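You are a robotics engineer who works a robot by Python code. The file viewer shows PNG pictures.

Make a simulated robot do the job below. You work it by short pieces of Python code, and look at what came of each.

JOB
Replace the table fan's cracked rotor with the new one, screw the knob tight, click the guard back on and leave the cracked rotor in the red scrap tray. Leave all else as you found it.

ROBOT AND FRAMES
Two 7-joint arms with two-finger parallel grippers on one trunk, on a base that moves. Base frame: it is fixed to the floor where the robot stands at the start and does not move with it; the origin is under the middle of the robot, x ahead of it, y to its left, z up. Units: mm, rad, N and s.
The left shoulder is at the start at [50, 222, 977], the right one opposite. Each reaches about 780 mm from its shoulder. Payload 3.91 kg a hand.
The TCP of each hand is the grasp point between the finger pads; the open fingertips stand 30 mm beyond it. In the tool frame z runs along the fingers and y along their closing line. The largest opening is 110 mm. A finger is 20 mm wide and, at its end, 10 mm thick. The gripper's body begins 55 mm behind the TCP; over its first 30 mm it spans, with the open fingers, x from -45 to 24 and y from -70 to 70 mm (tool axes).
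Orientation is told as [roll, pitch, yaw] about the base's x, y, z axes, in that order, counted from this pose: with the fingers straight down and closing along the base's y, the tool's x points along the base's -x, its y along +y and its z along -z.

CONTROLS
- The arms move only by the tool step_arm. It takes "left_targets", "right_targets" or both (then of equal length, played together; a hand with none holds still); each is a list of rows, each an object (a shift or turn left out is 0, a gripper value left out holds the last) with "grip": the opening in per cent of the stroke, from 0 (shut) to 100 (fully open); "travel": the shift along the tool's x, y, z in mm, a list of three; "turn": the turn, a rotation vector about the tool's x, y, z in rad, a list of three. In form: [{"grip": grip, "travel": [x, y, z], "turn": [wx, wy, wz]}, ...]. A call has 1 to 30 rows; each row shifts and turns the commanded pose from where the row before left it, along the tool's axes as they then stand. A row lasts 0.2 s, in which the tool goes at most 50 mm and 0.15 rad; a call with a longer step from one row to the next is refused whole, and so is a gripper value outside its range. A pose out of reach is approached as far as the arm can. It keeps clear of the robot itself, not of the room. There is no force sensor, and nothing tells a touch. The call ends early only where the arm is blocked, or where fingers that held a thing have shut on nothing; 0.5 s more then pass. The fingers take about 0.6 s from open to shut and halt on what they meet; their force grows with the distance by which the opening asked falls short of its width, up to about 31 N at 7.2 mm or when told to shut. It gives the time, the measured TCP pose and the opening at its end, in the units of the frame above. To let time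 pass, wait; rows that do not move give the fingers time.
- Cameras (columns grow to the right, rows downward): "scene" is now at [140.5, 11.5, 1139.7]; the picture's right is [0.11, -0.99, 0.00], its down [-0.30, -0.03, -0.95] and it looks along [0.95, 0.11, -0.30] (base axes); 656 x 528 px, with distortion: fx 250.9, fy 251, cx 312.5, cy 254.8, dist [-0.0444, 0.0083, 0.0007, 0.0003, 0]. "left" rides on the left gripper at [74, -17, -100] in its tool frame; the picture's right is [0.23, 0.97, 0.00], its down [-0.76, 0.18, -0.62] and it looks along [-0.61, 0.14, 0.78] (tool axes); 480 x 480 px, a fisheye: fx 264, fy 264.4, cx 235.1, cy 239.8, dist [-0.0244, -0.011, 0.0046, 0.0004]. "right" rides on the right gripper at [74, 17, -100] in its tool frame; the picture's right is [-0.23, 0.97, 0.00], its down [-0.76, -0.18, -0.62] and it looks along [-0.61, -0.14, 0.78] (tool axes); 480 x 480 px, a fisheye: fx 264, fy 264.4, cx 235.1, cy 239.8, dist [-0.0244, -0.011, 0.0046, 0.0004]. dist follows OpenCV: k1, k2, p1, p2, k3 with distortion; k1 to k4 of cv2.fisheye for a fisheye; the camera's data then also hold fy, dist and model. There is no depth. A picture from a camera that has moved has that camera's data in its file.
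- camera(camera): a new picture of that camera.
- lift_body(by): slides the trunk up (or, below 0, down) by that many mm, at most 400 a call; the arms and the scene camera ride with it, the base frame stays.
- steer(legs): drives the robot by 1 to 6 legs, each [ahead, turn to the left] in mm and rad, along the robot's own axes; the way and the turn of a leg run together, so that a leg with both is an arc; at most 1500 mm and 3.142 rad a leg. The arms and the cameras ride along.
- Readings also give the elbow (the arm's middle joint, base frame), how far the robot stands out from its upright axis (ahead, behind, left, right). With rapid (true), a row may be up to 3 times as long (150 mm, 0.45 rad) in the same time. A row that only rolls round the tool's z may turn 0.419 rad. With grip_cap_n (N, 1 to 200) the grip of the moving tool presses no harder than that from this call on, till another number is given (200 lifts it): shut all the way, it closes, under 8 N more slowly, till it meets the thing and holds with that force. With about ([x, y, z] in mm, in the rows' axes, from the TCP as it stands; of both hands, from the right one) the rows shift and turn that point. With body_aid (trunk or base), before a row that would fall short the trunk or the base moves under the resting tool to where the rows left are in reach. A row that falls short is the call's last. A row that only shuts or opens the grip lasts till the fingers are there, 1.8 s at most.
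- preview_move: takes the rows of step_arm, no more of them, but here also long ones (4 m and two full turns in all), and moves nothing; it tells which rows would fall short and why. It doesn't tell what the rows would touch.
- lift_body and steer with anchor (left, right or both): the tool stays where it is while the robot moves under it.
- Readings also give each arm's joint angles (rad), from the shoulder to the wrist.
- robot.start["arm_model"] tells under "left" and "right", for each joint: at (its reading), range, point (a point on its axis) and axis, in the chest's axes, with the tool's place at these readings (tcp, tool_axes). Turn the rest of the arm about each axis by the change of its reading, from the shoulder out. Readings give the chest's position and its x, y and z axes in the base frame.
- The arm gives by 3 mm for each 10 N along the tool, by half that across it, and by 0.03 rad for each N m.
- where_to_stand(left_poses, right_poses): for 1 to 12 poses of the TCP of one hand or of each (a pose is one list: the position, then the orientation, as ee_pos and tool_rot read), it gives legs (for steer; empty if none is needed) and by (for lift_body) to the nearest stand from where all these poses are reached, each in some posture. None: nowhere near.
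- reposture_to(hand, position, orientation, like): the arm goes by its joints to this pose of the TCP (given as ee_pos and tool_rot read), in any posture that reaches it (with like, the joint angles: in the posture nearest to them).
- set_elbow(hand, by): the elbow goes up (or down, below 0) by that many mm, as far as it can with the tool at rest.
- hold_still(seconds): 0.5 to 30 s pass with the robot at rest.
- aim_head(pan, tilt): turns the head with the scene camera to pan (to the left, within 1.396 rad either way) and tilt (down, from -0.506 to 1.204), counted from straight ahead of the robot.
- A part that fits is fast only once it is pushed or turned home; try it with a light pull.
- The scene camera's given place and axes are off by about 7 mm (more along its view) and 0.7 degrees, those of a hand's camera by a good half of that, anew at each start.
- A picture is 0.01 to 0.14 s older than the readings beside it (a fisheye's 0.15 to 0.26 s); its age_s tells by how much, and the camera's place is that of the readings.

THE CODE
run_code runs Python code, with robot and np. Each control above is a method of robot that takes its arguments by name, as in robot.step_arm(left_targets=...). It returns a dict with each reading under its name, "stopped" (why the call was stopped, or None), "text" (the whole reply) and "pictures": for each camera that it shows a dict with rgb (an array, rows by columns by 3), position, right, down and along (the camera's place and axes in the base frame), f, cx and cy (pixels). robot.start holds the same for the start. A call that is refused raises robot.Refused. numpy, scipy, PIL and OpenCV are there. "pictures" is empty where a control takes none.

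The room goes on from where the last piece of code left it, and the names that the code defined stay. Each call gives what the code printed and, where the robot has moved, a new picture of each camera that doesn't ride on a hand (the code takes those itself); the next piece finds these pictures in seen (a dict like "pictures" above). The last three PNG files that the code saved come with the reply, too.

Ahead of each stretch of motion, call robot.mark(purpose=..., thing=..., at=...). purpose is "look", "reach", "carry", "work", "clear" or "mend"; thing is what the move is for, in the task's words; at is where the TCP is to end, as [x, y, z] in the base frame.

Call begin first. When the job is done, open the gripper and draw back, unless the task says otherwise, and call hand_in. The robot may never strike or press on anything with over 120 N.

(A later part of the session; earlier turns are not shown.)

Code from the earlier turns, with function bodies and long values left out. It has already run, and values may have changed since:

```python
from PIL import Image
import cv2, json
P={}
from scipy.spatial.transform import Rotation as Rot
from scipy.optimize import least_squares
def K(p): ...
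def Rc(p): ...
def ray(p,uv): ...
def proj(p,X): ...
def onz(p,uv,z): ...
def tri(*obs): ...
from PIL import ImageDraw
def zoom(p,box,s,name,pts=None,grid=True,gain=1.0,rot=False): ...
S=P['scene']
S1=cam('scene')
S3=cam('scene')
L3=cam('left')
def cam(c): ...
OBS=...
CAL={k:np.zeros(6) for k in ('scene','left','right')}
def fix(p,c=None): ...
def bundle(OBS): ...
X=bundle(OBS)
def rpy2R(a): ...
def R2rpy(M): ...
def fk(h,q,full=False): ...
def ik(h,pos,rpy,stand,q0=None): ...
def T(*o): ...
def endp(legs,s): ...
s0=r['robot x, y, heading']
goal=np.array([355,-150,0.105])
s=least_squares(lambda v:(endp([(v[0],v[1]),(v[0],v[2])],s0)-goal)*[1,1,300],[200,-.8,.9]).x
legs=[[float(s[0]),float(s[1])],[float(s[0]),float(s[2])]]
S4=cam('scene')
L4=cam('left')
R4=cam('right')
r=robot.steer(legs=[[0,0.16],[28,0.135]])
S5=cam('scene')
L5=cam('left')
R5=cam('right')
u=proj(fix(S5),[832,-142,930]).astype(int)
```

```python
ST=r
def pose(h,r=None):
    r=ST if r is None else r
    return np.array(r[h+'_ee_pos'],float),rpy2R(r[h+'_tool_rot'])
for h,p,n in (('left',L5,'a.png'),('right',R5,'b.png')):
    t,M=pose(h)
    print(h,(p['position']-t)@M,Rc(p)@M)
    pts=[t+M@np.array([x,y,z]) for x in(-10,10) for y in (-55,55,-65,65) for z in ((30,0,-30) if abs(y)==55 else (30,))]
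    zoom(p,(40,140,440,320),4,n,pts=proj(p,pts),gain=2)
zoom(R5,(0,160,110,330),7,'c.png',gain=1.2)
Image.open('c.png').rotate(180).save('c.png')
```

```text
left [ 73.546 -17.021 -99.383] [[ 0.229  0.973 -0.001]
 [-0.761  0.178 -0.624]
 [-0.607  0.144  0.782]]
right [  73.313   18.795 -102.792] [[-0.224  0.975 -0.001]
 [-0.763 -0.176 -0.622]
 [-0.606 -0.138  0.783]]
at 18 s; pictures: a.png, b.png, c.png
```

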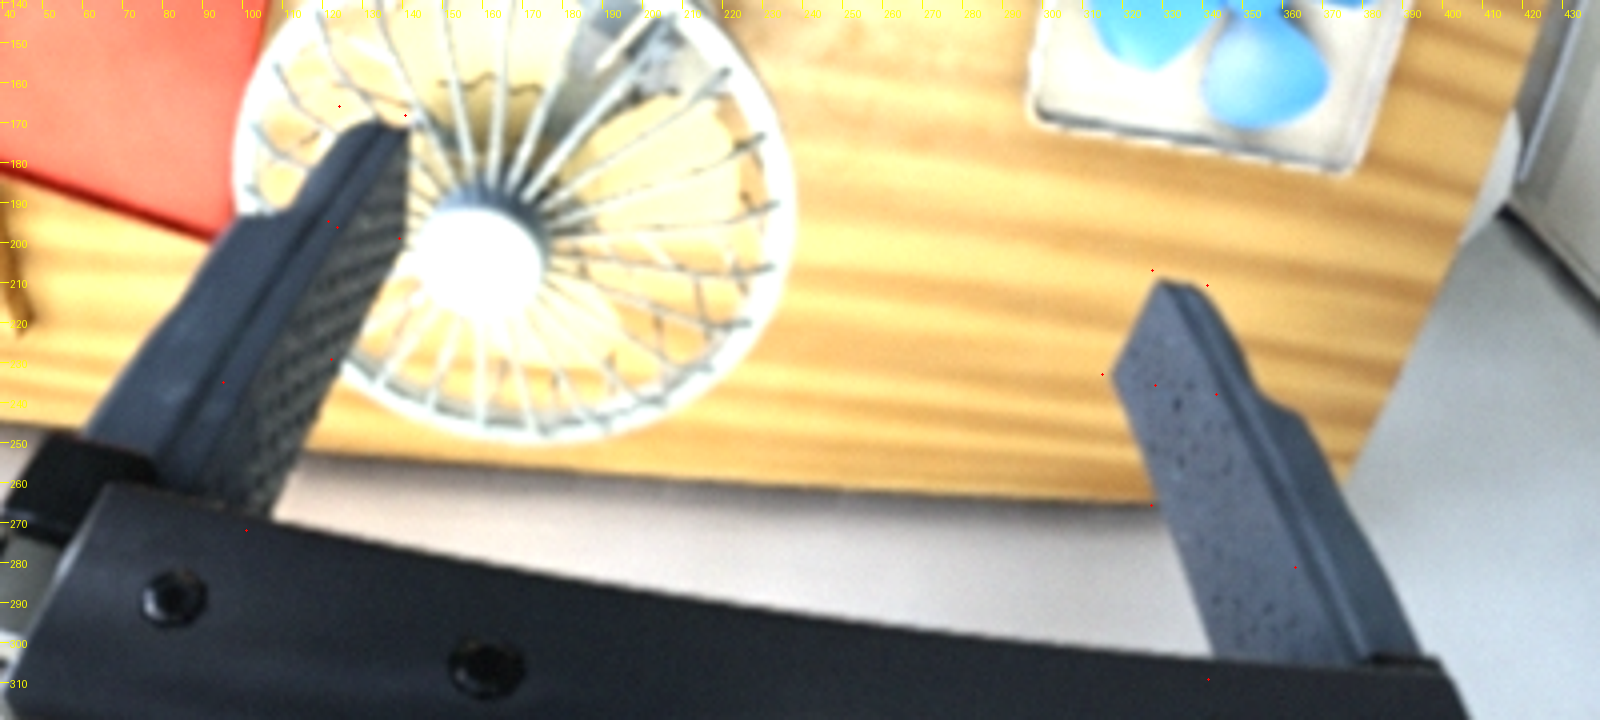

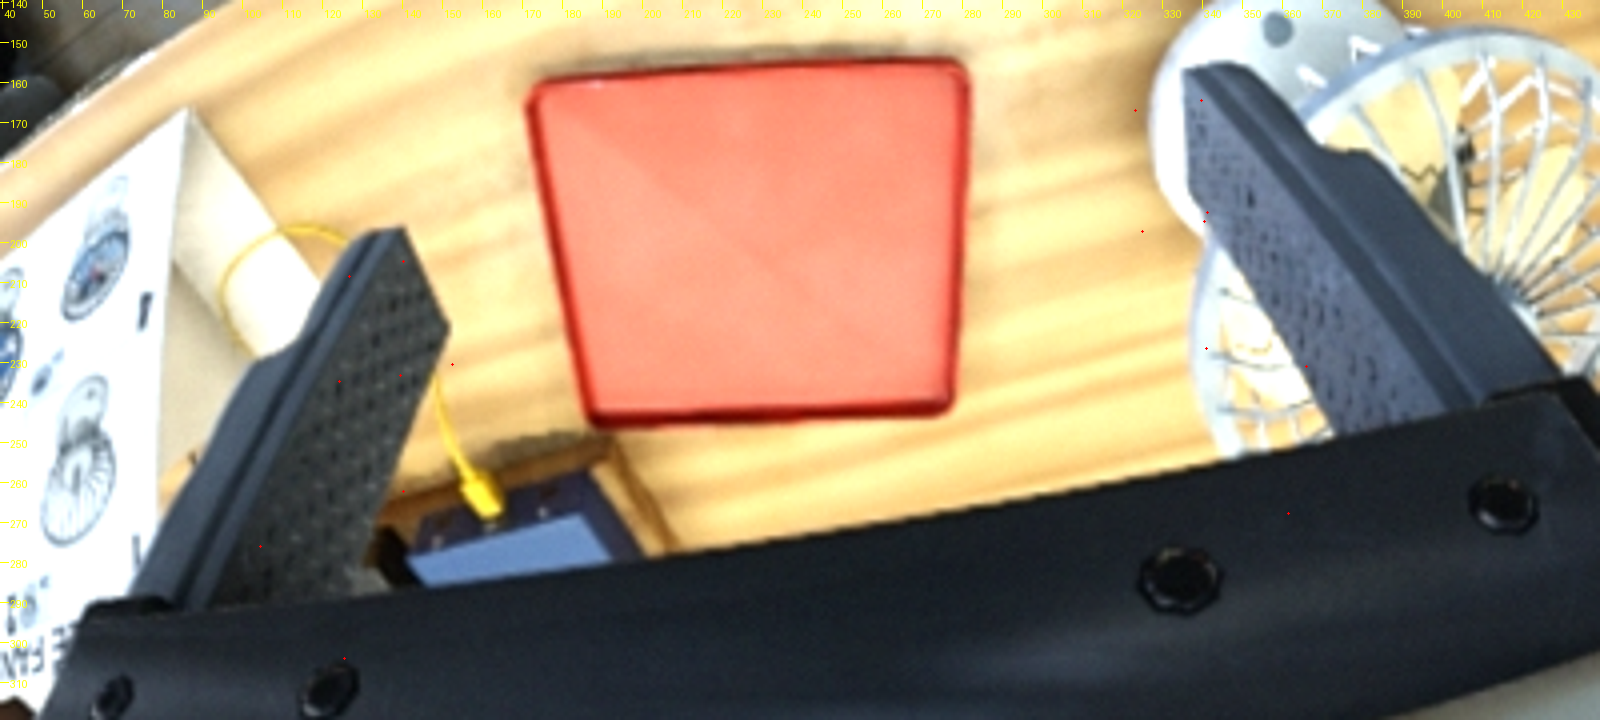

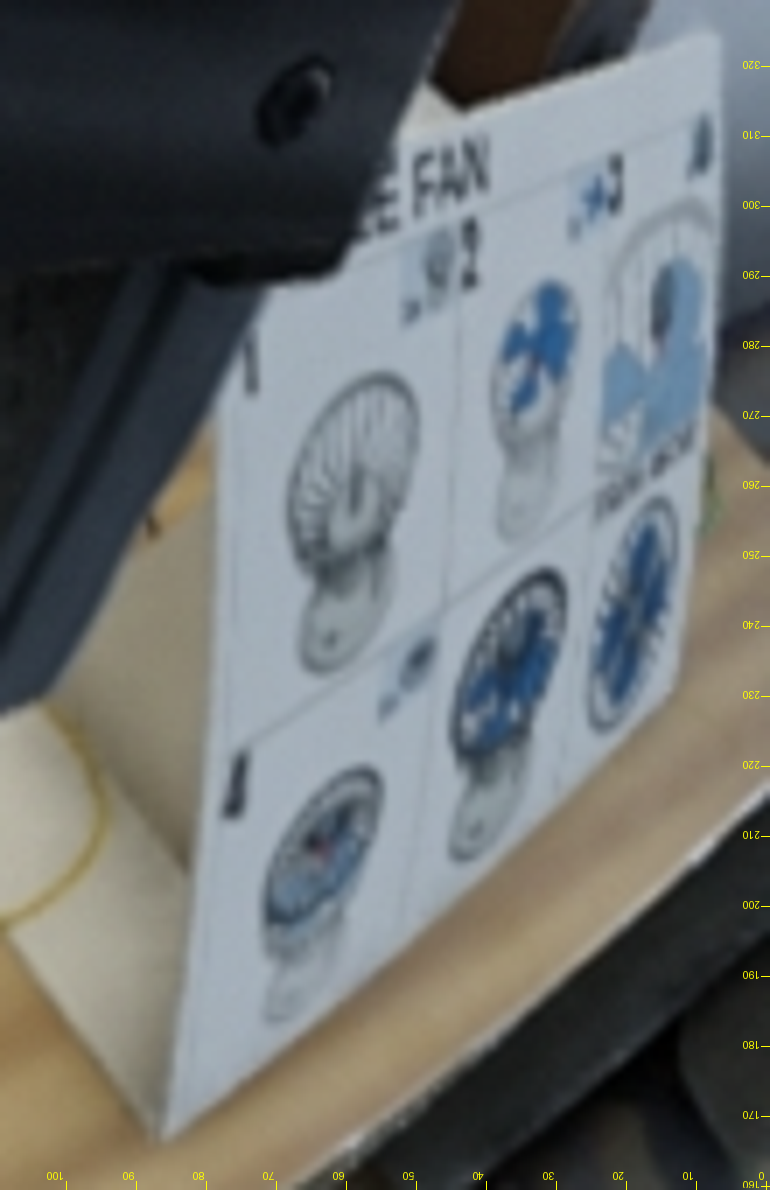

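```python
rr=robot.camera(camera='right'); print(rr.keys()); print(rr['pictures']['right']['position'],R5['position'],rr.get('right_ee_pos'))
def tiles(items,name,hw=12,s=10,cols=6,gain=1.3):
    W=(2*hw)*s; rows=-(-len(items)//cols); out=Image.new('RGB',(W*cols,W*rows))
    for i,it in enumerate(items):
        lab,p,uv=it[:3]; g=it[3] if len(it)>3 else gain
        a=np.clip(p['rgb'].astype(np.float32)*g,0,255)
        M=np.array([[1/s,0,uv[0]-hw],[0,1/s,uv[1]-hw]])
        t=cv2.warpAffine(a,M,(W,W),flags=cv2.INTER_CUBIC|cv2.WARP_INVERSE_MAP)
        im=Image.fromarray(np.clip(t,0,255).astype(np.uint8)); d=ImageDraw.Draw(im); c=hw*s
        d.line([(c-4,c),(c+4,c)],fill='lime');d.line([(c,c-4),(c,c+4)],fill='lime')
        d.text((3,3),f'{lab} {uv[0]:.1f},{uv[1]:.1f}',fill='yellow'); d.rectangle([0,0,W-1,W-1],outline='white')
        out.paste(im,((i%cols)*W,(i//cols)*W))
    out.save(name)
it=[('L',L4,u,3) for u in [(82,288.7),(161,306.5),(345,327),(393,328)]]+[('R',R5,u,3) for u in [(67,314),(121.5,312),(334.5,284.3),(415.5,265.5)]]
it+=[('Lf',L3,u) for u in [(142.3,170.8),(141,199.5),(329.3,209.5),(317,233)]]+[('Rf',R4,u) for u in [(140,196),(151.7,221.3),(335.3,156.3),(336.3,187)]]
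tiles(it,'a.png',cols=4)
it=[]
for n in ('hub','cap','btn','r_fr','r_fl','r_bl','g_br','g_fr','card'):
    for lab,p in (('S4',S4),('S5',S5),('L4',L4),('L5',L5),('R4',R4),('R5',R5)):
        it.append((n+' '+lab,p,proj(fix(p),X[n])))
tiles(it[:24],'b.png');tiles(it[24:],'c.png')
```

```text
dict_keys(['stopped', 'text', 'taken', 'pictures'])
[ 561.3 -355.  1283.9] [ 561.3 -355.  1283.9] None
at 18 s; pictures: a.png, b.png, c.png
```

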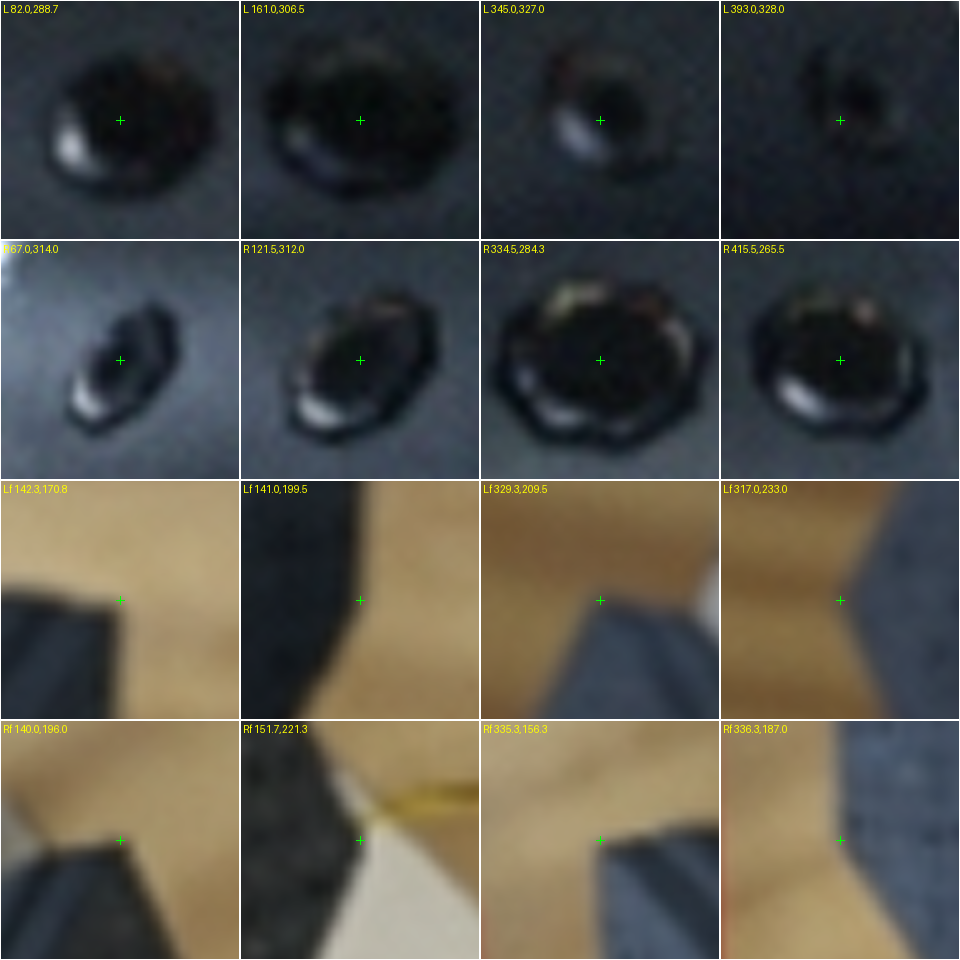

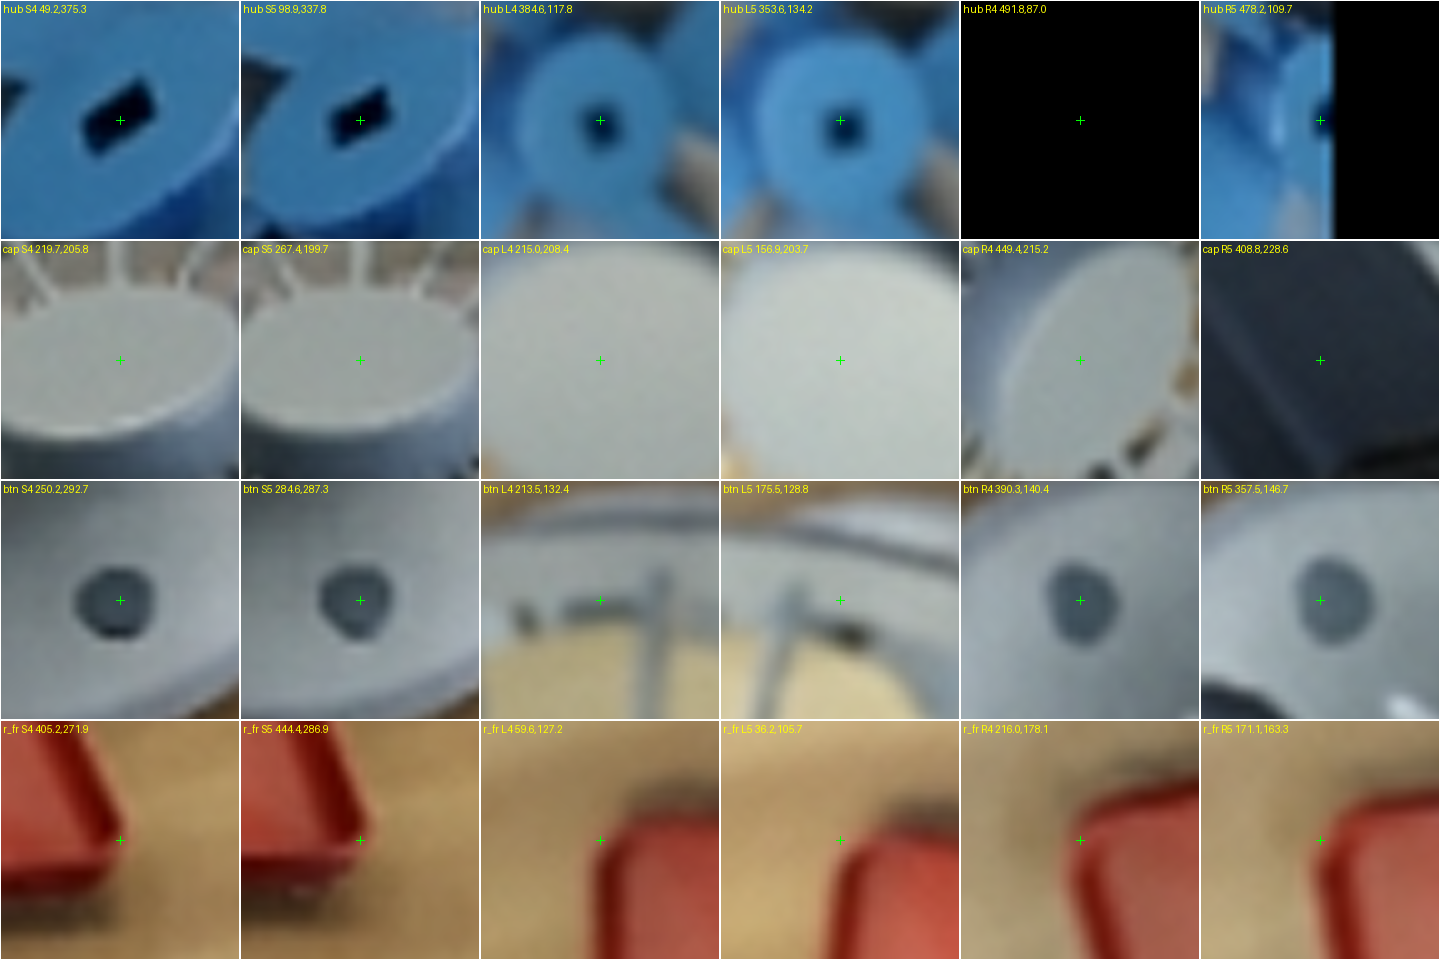

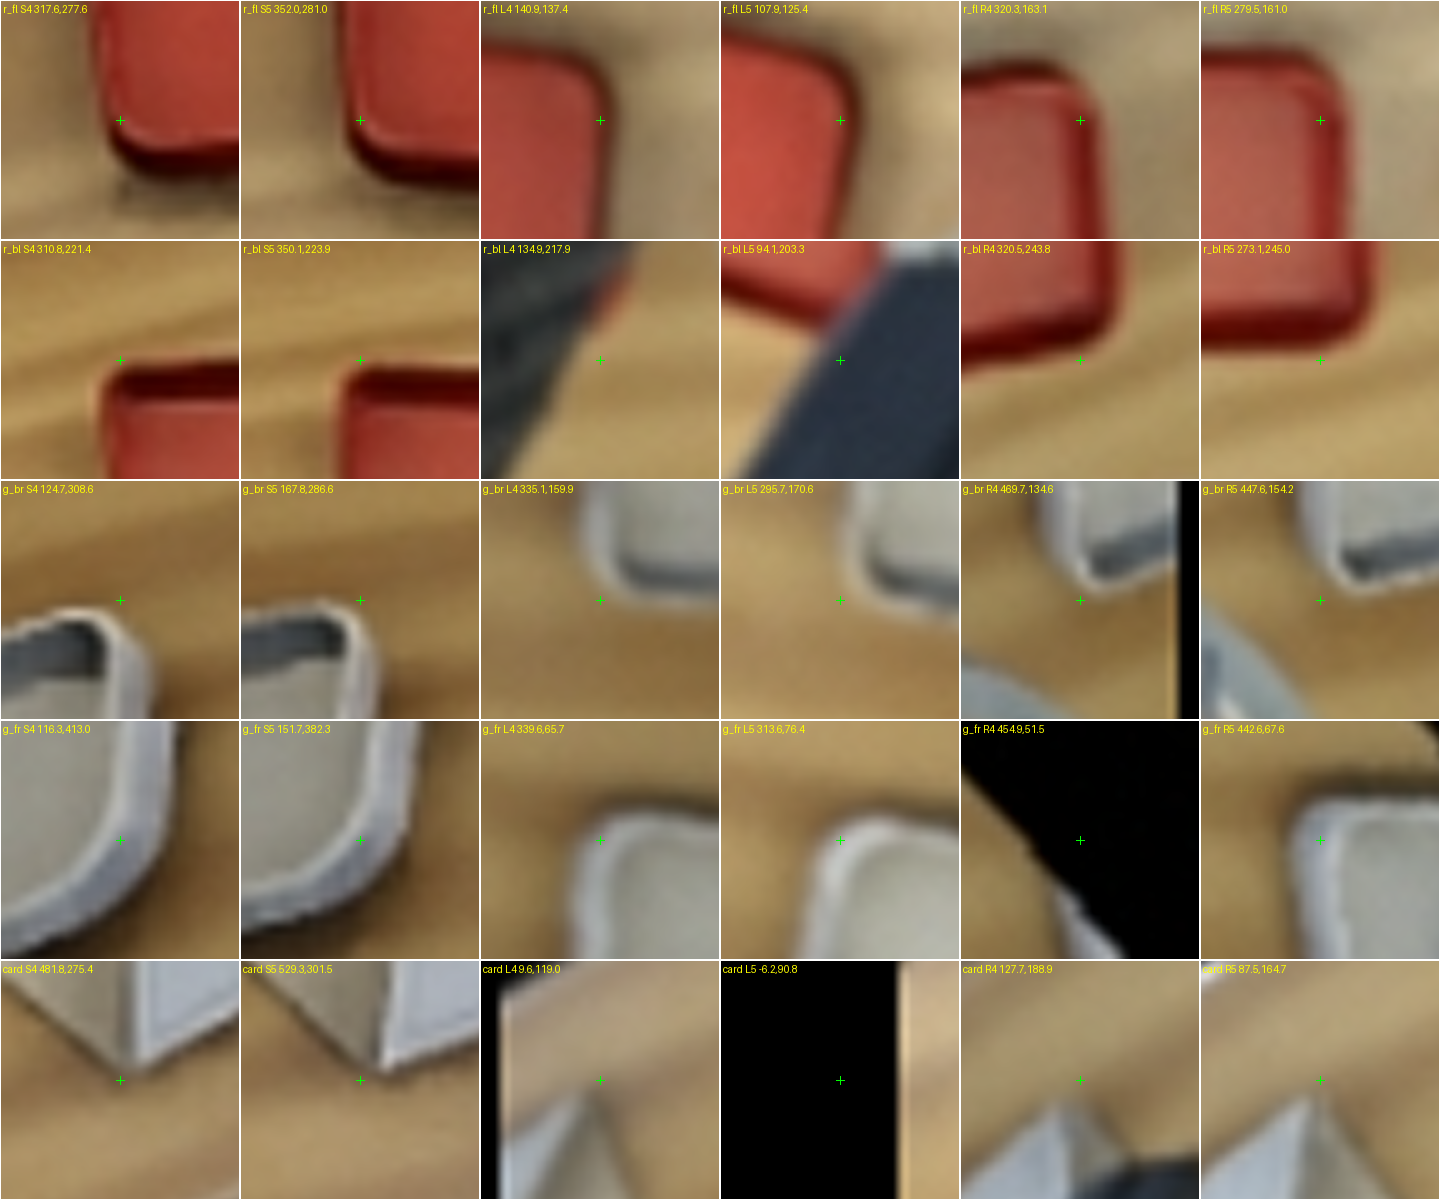

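```python
def nominal(h):
    s=1 if h=='left' else -1; a=0.2307*s; b=0.6717
    return dict(P[h],name=h,position=np.array([74,-17.2*s,-100.]),right=np.array([np.sin(a),np.cos(a),0]),
      down=np.array([-np.cos(b)*np.cos(a),np.cos(b)*np.sin(a),-np.sin(b)]),along=np.array([-np.sin(b)*np.cos(a),np.sin(b)*np.sin(a),np.cos(b)]))
NOM={h:nominal(h) for h in ('left','right')}
TOOLOBS={'left':[(83.1,289.3),(161.3,306.1),(345.6,326.3),(394.2,326.3),(142.3,171.2),(141.1,200.2),(328.7,208.7),(316.7,233)],
 'right':[(67.3,314.8),(121.7,312.7),(334.6,284.6),(415.3,265.9),(140.2,195.8),(152.3,222),(335.1,156.8),(336.2,187.8)]}
OBS['hub']+=[(S4,(49.0,375.1)),(S5,(98.9,337.6)),(L4,(384.7,118.3)),(L5,(354,135.1))]
OBS['cap']+=[(S4,(218.0,206.0)),(S5,(266.1,199.8)),(L4,(216.5,209.2)),(R4,(451,215.4))]
OBS['btn']+=[(S4,(249.7,293)),(S5,(284.2,287.5)),(R4,(390.6,140.8)),(R5,(359,146.8))]
OBS['card']+=[(S4,(483.2,274.5)),(S5,(531.6,300.6)),(L4,(7.6,120)),(R4,(125.7,190.3)),(R5,(86.7,165.9))]
OBS['g_br']=[(S4,(123,310.3)),(S5,(166.1,288)),(L4,(336.2,158.6)),(L5,(297.3,169.6)),(R4,(470.3,132.9)),(R5,(449.6,152.3))]
OBS['r_bl']=[(S4,(309.6,222.8)),(S5,(348.6,225)),(R4,(323.3,241.6)),(R5,(277.3,243))]
for k in ('r_fr','r_fl','g_fr'): OBS.pop(k,None)
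def bundle(OBS,verbose=True):
    names=list(OBS); cs=list(CAL); pics=[]
    for n in names:
        for p,uv in OBS[n]:
            if not any(p is q for q in pics): pics.append(p)
    idx={id(p):i for i,p in enumerate(pics)}; n0=23; n1=n0+3*len(names)
    x0=np.r_[np.concatenate([CAL[c] for c in cs]),9,28,47,18,-50,np.concatenate([T(*OBS[n])[0] for n in names]),np.zeros(6*len(pics))]
    sig=np.r_[[5,5,7,.01,.01,.01],[3,3,4,.007,.007,.007]*2]
    def f(x):
        C={c:x[6*i:6*i+6] for i,c in enumerate(cs)}; res=[x[:18]/sig]; w,a,b,sx,sz=x[18:23]
        tp=[(sx,-b,sz),(sx,-a,sz),(sx,a,sz),(sx,b,sz),(w,-55,30),(-w,-55,30),(w,55,30),(-w,55,30)]
        for h in TOOLOBS: res.append(((proj(fix(NOM[h],C[h]),tp)-TOOLOBS[h])/0.5).ravel())
        E=x[n1:].reshape(-1,6); res.append((E/[.8,.8,.8,.0015,.0015,.0015]).ravel())
        F=[fix(p,C[p['name']]+E[i]) for i,p in enumerate(pics)]
        for j,n in enumerate(names):
            for p,uv in OBS[n]: res.append((proj(F[idx[id(p)]],x[n0+3*j:n0+3+3*j])-uv)/0.4)
        return np.concatenate(res)
    s=least_squares(f,x0,loss='soft_l1',x_scale='jac',max_nfev=60)
    for i,c in enumerate(cs): CAL[c]=s.x[6*i:6*i+6]; print(c,CAL[c])
    print(s.x[18:23],(s.fun[18:50]*.5).round(1),'cost',s.cost,len(s.fun)-len(s.x))
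    out={}
    for j,n in enumerate(names):
        out[n]=s.x[n0+3*j:n0+3+3*j]; print(n,out[n].round(1),[round(float(np.linalg.norm(proj(fix(p),out[n])-uv)),1) for p,uv in OBS[n]])
    return out
X=bundle(OBS)
```

```text
scene [ 5.447  3.19   2.033  0.004 -0.01  -0.001]
left [-2.159 -1.445  0.399  0.006 -0.008 -0.007]
right [-1.864  4.72   7.944  0.009 -0.006  0.007]
[  9.496  24.86   45.262  22.726 -62.515] [-0.  -0.1 -0.1  0.1  0.1 -0.4 -0.1 -0.   0.2 -0.  -0.1  0.1 -0.   0.2
  0.   0.2  0.   0.1 -0.1  0.  -0.2  0.1  0.  -0.1  0.2 -0.   0.2  0.
  0.  -0.1  0.1 -0.4] cost 26.132436867415734 106
hub [690.8 215.9 808. ] [0.7, 0.6, 0.6, 0.3, 0.2, 0.7, 0.4, 0.1, 0.4, 0.4]
tc [502.8 438.6 769.4] [1.2, 0.5, 1.3, 0.1, 1.5]
g_fl [569.9 309.1 795.4] [0.7, 0.5, 0.6, 0.4, 0.4]
g_br [811.1 120.8 795. ] [0.2, 0.1, 0.6, 0.5, 0.4, 0.8]
cap [ 833.  -139.  1000.8] [0.5, 0.7, 0.1, 0.3, 0.3, 0.2, 0.8]
btn [ 769.7 -155.4  807. ] [0.5, 0.3, 0.4, 0.4, 0.2, 0.6, 0.7]
r_bl [ 987.1 -359.1  792.4] [0.3, 0.2, 0.7, 0.9]
card [ 672.4 -730.7  782.6] [0.3, 0.3, 0.2, 0.3, 0.2, 0.9, 0.7]
tr [  706.8 -1394.8   784.7] [0.5, 0.6]
at 18 s; pictures: none, as the robot has not moved
```

```python
def circ(c,r,n=48,a0=0,a1=2*np.pi,ax=None):
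    a=np.linspace(a0,a1,n,endpoint=False); q=np.c_[r*np.cos(a),r*np.sin(a),0*a]
    if ax is not None: q=q@Rot.from_rotvec([ax[0],ax[1],0]).as_matrix().T
    return np.array(c)+q
def fitcirc(obs,c0,r0,fixz=None):
    def f(x):
        z=x[2] if fixz is None else fixz; res=[]
        for p,uvs in obs:
            q=fix(p); W=onz(q,np.array(uvs,float),z); d=W[:,:2]-x[:2]; n=np.linalg.norm(d,axis=1)
            Wn=np.c_[x[:2]+d/n[:,None]*x[3],np.full(len(n),z)]
            res.append(np.linalg.norm(proj(q,Wn)-np.array(uvs),axis=1)*np.sign(n-x[3]))
        return np.concatenate(res)
    s=least_squares(f,np.r_[c0,r0]); return s.x,np.abs(s.fun).max()
ring=fitcirc([(L4,[(145.3,190),(292.7,192),(220,254.3),(220,125.5),(165,233),(272,234.5),(168,144),(271,145.5)]),(S5,[(206,222),(329,217),(268,258.2),(272,182.6),(226,249.5),(310,245.5)]),(S4,[(156.7,236),(285.3,218),(208,267.3),(262,251)])],[833,-139,960],115);print(ring)
cap=fitcirc([(L4,[(200,209),(233,209),(216.5,195.3),(216.5,223)]),(S5,[(253,200.5),(279.5,199.5),(266,192.3),(266,207.3)]),(S4,[(204.7,208),(231.5,204),(220,198.2),(216,213.7)])],[833,-139,1000],25);print(cap)
base=fitcirc([(S5,[(242.3,276),(310.8,272),(275,299)]),(S4,[(204.5,284),(276,276),(235,306.7)]),(R4,[(397,127),(364,163),(376,137.5)])],[833,-139,795],85);print(base)
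print('wire root',T((S5,(267.5,213.5)),(L4,(217.3,190.5)),(S4,(221.3,220.6))))
pts=np.r_[circ(ring[0][:3],ring[0][3]),circ(cap[0][:3],cap[0][3],24),circ(base[0][:3],base[0][3]),circ(cap[0][:3]-[0,0,16],cap[0][3],12,np.pi/2,1.5*np.pi),circ(ring[0][:3]-[0,0,11],ring[0][3],24,np.pi/2,1.5*np.pi)]
zoom(S5,(195,170,340,310),7,'a.png',pts=proj(fix(S5),pts),gain=1.3)
zoom(S1,(55,225,190,345),8,'b.png',pts=proj(fix(S1),pts),gain=1.5)
print('table',onz(fix(S5),[(66,235),(400,185),(0,463),(600,300)],779))
print('tablecorner',T((S5,(66,235)),(L4,(416,245)),(S,(220,265)),(S3,(111,245))))
```

```text
(array([ 835.44 , -139.096,  964.369,  120.693]), np.float64(1.8531653603610339))
(array([ 833.6  , -139.237, 1000.579,   24.655]), np.float64(0.42207657532217796))
(array([ 836.621, -139.878,  789.634,   86.06 ]), np.float64(0.580387241027499))
wire root (array([ 810.141, -139.343,  984.174]), [array([-0.2,  0.4]), array([-0.3,  0.1]), array([-0.1, -0.3])])
table [[1068.133  495.438  779.   ]
 [1212.644 -613.202  779.   ]
 [ 507.46   302.525  779.   ]
 [ 651.823 -910.433  779.   ]]
tablecorner (array([1064.321,  496.718,  782.292]), [array([-1.9,  0.1]), array([-2.2, -0.9]), array([-2.3, -0.2]), array([ 1.8, -1.3])])
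at 18 s; pictures: a.png, b.png
```

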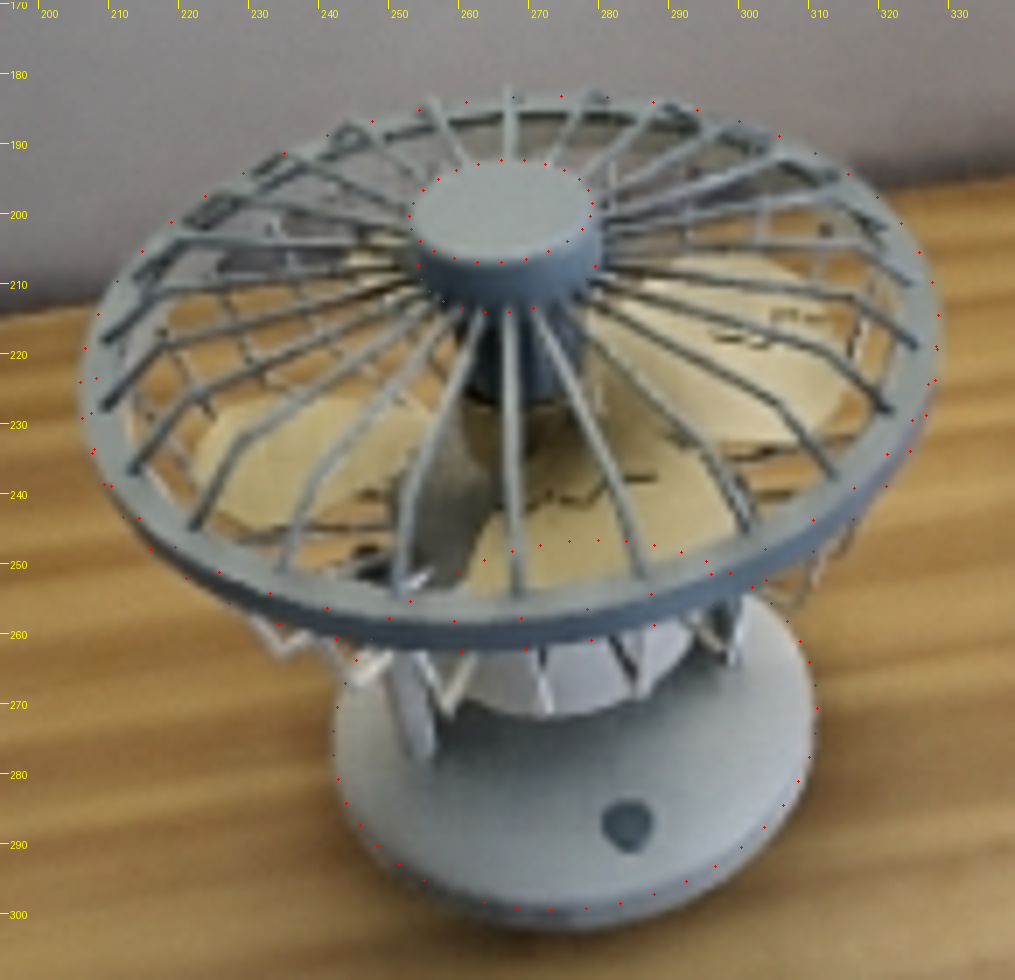

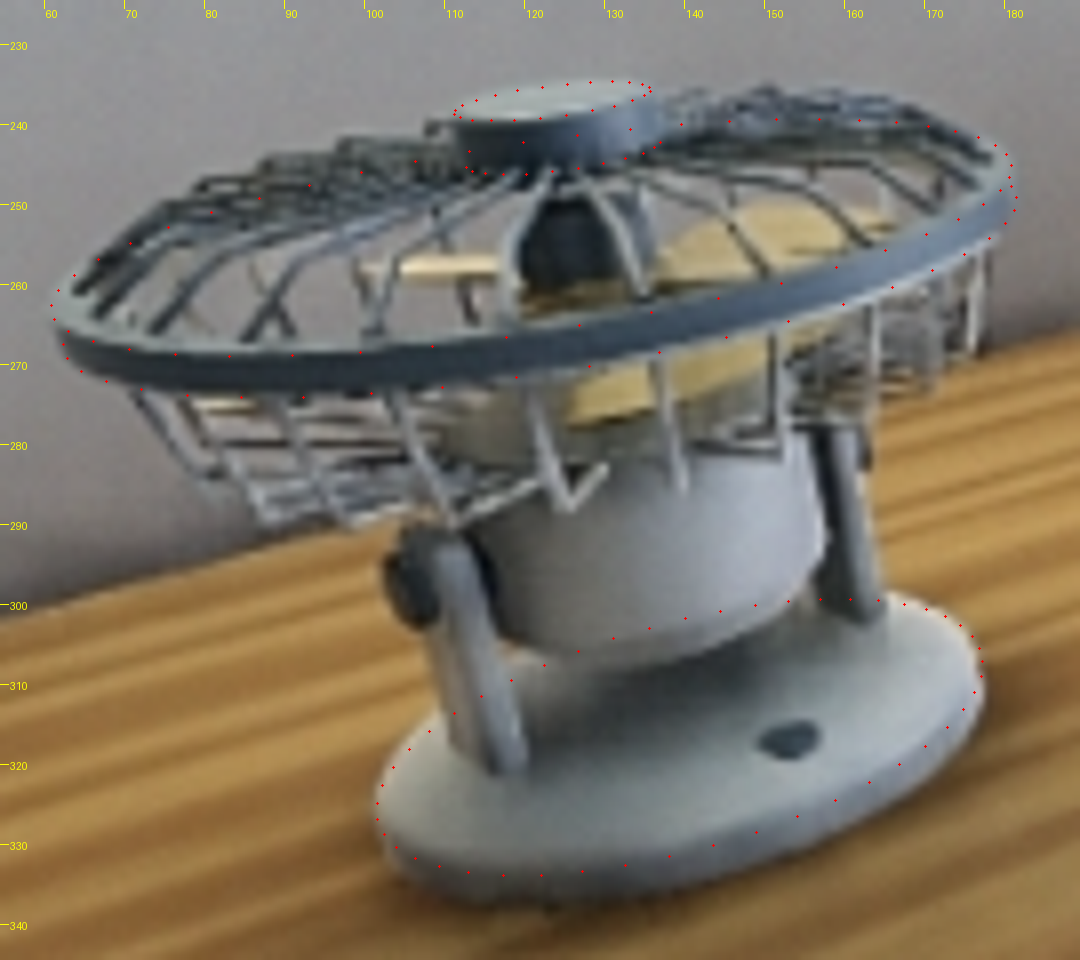

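```python
from scipy.spatial.transform import Slerp
from scipy.ndimage import uniform_filter1d
def toolpose(p):
    n=NOM[p['name']]; M=Rot.from_matrix(Rc(p).T@Rc(n)).as_matrix()
    return np.array(p['position'])-M@n['position'],M
def now(h): return toolpose(cam(h))
def plan(h,wps,v=40,w=0.12,rnd=30,n=None,start=None):
    t0,M0=now(h) if start is None else start
    Ps=[t0];Ms=[M0]
    for p,a in wps:
        Ps.append(np.array(p,float)); Ms.append(Ms[-1] if a is None else (rpy2R(a) if np.ndim(a)==1 else a))
    Ps=np.array(Ps);Rs=Rot.from_matrix(Ms)
    seg=np.maximum(np.maximum(np.linalg.norm(np.diff(Ps,axis=0),axis=1)/v,(Rs[:-1].inv()*Rs[1:]).magnitude()/w),1e-3)
    s=np.r_[0,np.cumsum(seg)]
    N=int(np.ceil(s[-1]))+2 if n is None else n
    prof=np.minimum(1,np.minimum(np.arange(1,N+1),np.arange(N,0,-1))/3); u=np.clip(np.cumsum(prof)/prof.sum()*s[-1],0,s[-1])
    out=[];sl=Slerp(s,Rs)
    for x in u:
        hw=min(rnd/v,x,s[-1]-x); xs=np.clip(np.linspace(x-hw,x+hw,15),0,s[-1])
        out.append((np.array([np.interp(xs,s,Ps[:,k]).mean() for k in range(3)]),sl(xs).mean().as_matrix()))
    rows=[];t,M=t0,M0
    for p,Q in out:
        rows.append({'travel':[float(z) for z in M.T@(p-t)],'turn':[float(z) for z in Rot.from_matrix(M.T@Q).as_rotvec()]}); t,M=p,Q
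    return rows
def pct(mm): return float(np.clip(mm/1.1,0,100))
def run(**kw):
    global ST
    a={(k+'_targets' if k in('left','right') else k):v for k,v in kw.items()}
    ST=robot.step_arm(**a)
    for h in ('left','right'):
        if h in kw: print(h,ST[h+'_ee_pos'],ST[h+'_tool_rot'],'w',ST[h+'_grip_width'],'q',ST[h+'_joint angles'])
    print('t',ST['t'],'chest',ST['chest position'],'stopped',ST['stopped'])
    return ST
def tcp_for(tip,rpy): return np.array(tip,float)-30*rpy2R(rpy)[:,2]
STAND=(297,-154,-0.024,1156)
GR=(0,-0.24,0.1)
for tip in [(835,-139,989),(835,-139,1060),(946,105,1000),(946,105,813)]:
    print(ik('left',tcp_for(tip,GR),GR,STAND))
print(now('left')[0],ST['left_ee_pos'])
rows=plan('left',[(tcp_for((835,-139,1070),GR),GR),(tcp_for((835,-139,1022),GR),GR)])
rows[1]['grip']=pct(74)
pv=robot.preview_move(left_targets=plan('left',[(tcp_for((835,-139,989),GR),GR),(tcp_for((835,-139,1060),GR),GR),(tcp_for((946,105,1040),GR),GR),(tcp_for((946,105,810),GR),GR)],v=45,rnd=0));print(pv['text'])
robot.mark(purpose='reach',thing='guard',at=list(tcp_for((835,-139,989),GR)))
run(left=rows)
L6=cam('left');S6=cam('scene');R6=cam('right');print(toolpose(L6)[0],R2rpy(toolpose(L6)[1]))
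pts=np.r_[circ(ring[0][:3],ring[0][3]),circ(cap[0][:3],cap[0][3],24),circ(cap[0][:3]-[0,0,16],cap[0][3],12,np.pi/2,1.5*np.pi)]
zoom(L6,(40,0,440,320),3.5,'a.png',pts=proj(fix(L6),pts),gain=1.3)
zoom(L6,(170,110,310,240),8,'b.png',pts=proj(fix(L6),pts),gain=1.3)
```

```text
(array([ 1.741,  0.231, -1.664,  1.351, -1.625,  1.477, -1.893]), np.float64(0.000993742101780233), array([ 643.754,  108.656, 1204.015]))
(array([ 1.859,  0.208, -1.608,  1.278, -1.531,  1.585, -1.953]), np.float64(0.0008699541365154654), array([ 636.612,  102.187, 1239.155]))
(array([ 1.72 ,  0.52 , -1.671,  0.891, -1.568,  1.42 , -2.645]), np.float64(0.002846139803168119), array([ 620.86 ,  191.176, 1193.819]))
(array([ 1.399,  0.455, -1.741,  0.769, -1.617,  1.074, -2.657]), np.float64(0.0036284205171807932), array([ 626.261,  173.648, 1105.518]))
[ 689.114  -51.561 1235.025] [688.5, -51.9, 1235.5]
every row is in reach
left [826.6, -140.2, 1052.5] [0.003, -0.234, 0.094] w 74.1 q [1.873, 0.211, -1.749, 1.323, -1.478, 1.457, -1.927]
t 20.4 chest [297.0, -153.7, 1155.7] stopped None
[ 827.604 -140.492 1052.679] [ 0.004 -0.235  0.093]
at 20 s; pictures: scene, a.png, b.png
```

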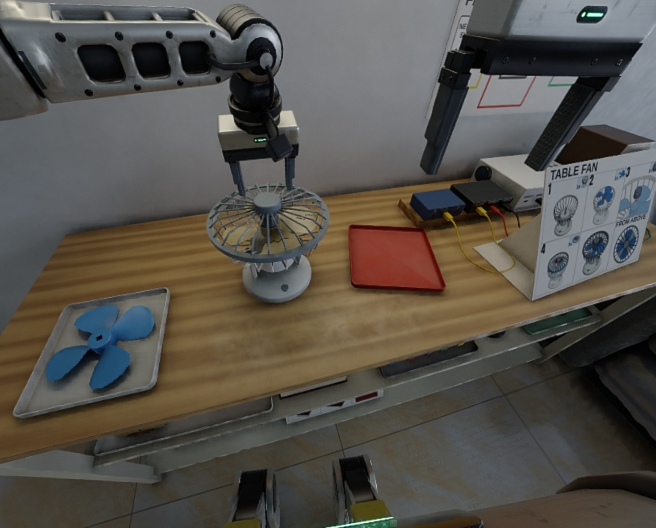

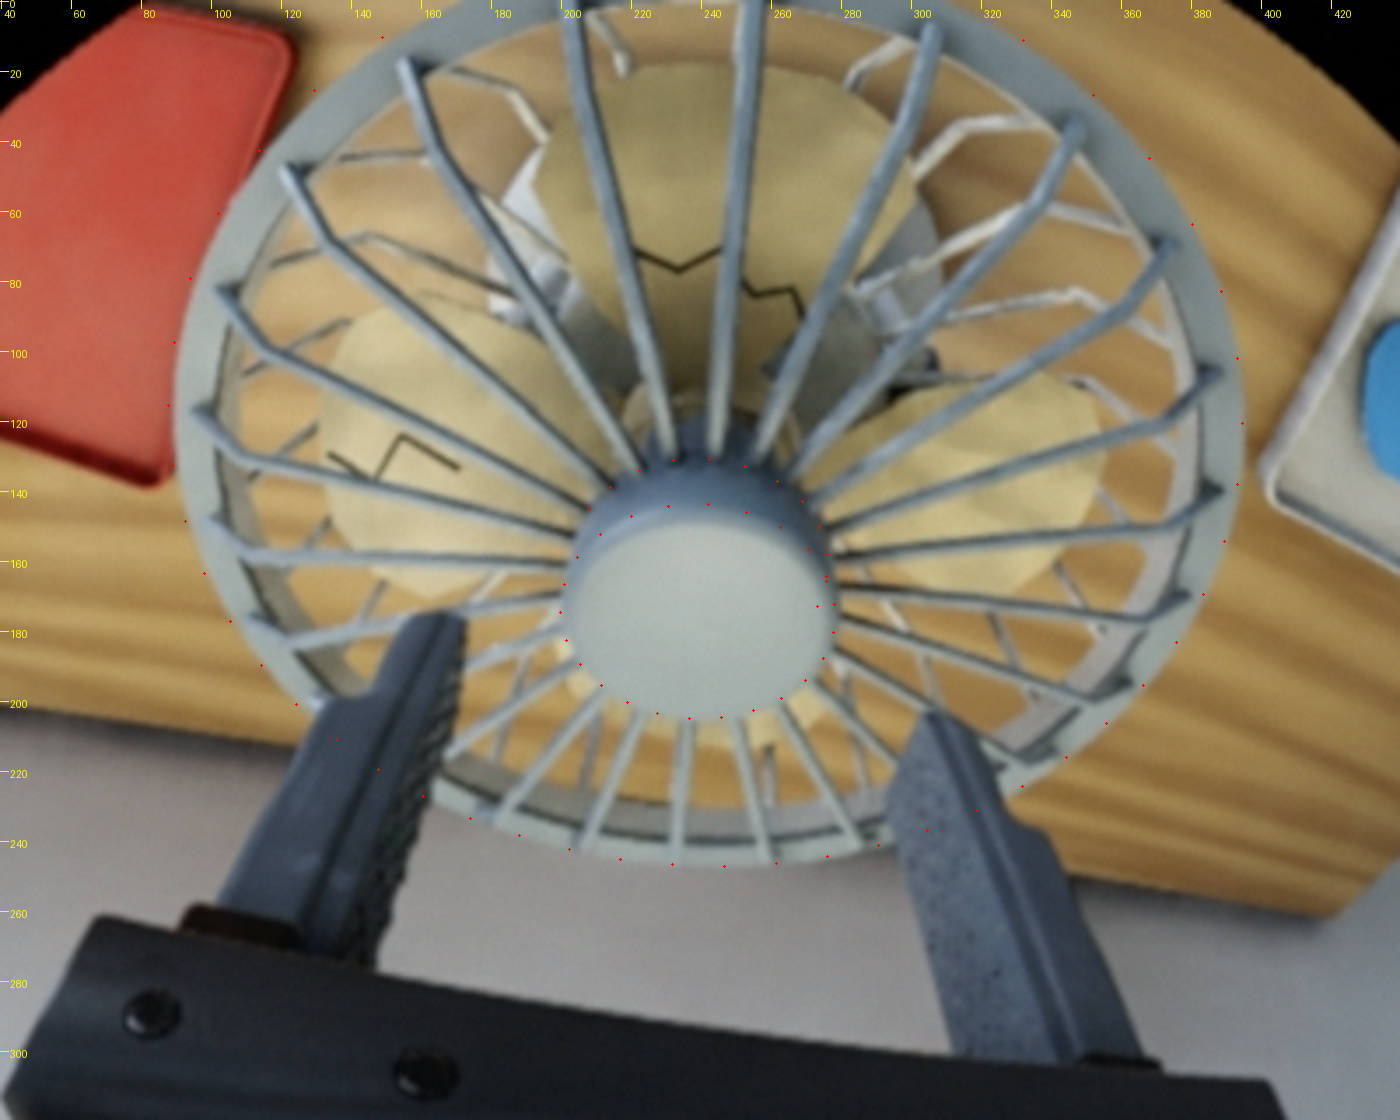

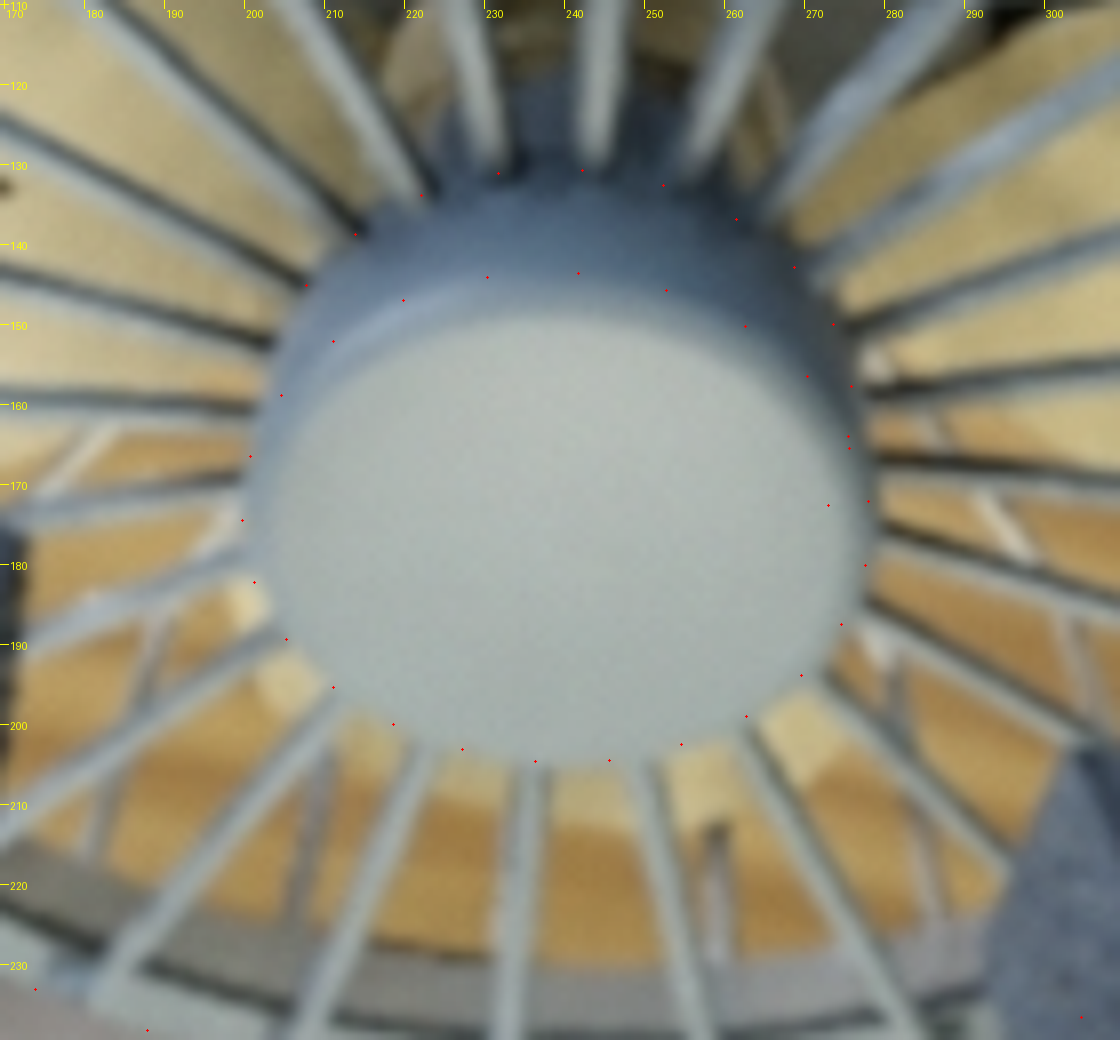

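```python
G=tcp_for((835.2,-138.7,989.3),GR)
robot.mark(purpose='reach',thing='guard',at=list(G))
rows=plan('left',[(G,GR)],v=20); rows[1]['grip']=pct(64)
run(left=rows+[{},{'grip':0},{}])
L7=cam('left');S7=cam('scene');R7=cam('right');GP=toolpose(L7);print(G,GP[0],R2rpy(GP[1]))
def rel(h,d,n,M=None):
    M=now(h)[1] if M is None else M
    return [{'travel':[float(z) for z in M.T@np.array(d,float)/n]} for _ in range(n)]
if 45<ST['left_grip_width']<54:
    robot.mark(purpose='work',thing='guard',at=list(G+[0,0,14]))
    run(left=rel('left',(0,0,14),6))
L8=cam('left');S8=cam('scene');R8=cam('right')
def pair(ps,box,s,name,gain=1.3,pts=None):
    ims=[]
    for p in ps:
        zoom(p,box,s,'/tmp/_t.bmp',gain=gain,pts=None if pts is None else proj(fix(p),pts)); ims.append(np.array(Image.open('/tmp/_t.bmp')))
    Image.fromarray(np.hstack(ims)).save(name)
pair([S7,S8],(195,150,340,315),5,'a.png')
pair([L7,L8],(0,0,480,340),1.7,'b.png')
```

```text
left [828.2, -138.7, 1018.6] [-0.003, -0.245, 0.106] w 49.2 q [1.82, 0.225, -1.78, 1.361, -1.532, 1.393, -1.883]
t 22.4 chest [296.9, -153.8, 1155.7] stopped None
[ 828.105 -139.412 1018.44 ] [ 827.996 -139.724 1017.417] [-0.004 -0.247  0.105]
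left [827.2, -140.6, 1031.1] [-0.003, -0.245, 0.106] w 49.2 q [1.84, 0.223, -1.766, 1.354, -1.517, 1.415, -1.892]
t 23.9 chest [297.1, -153.8, 1155.7] stopped None
at 24 s; pictures: scene, a.png, b.png
```

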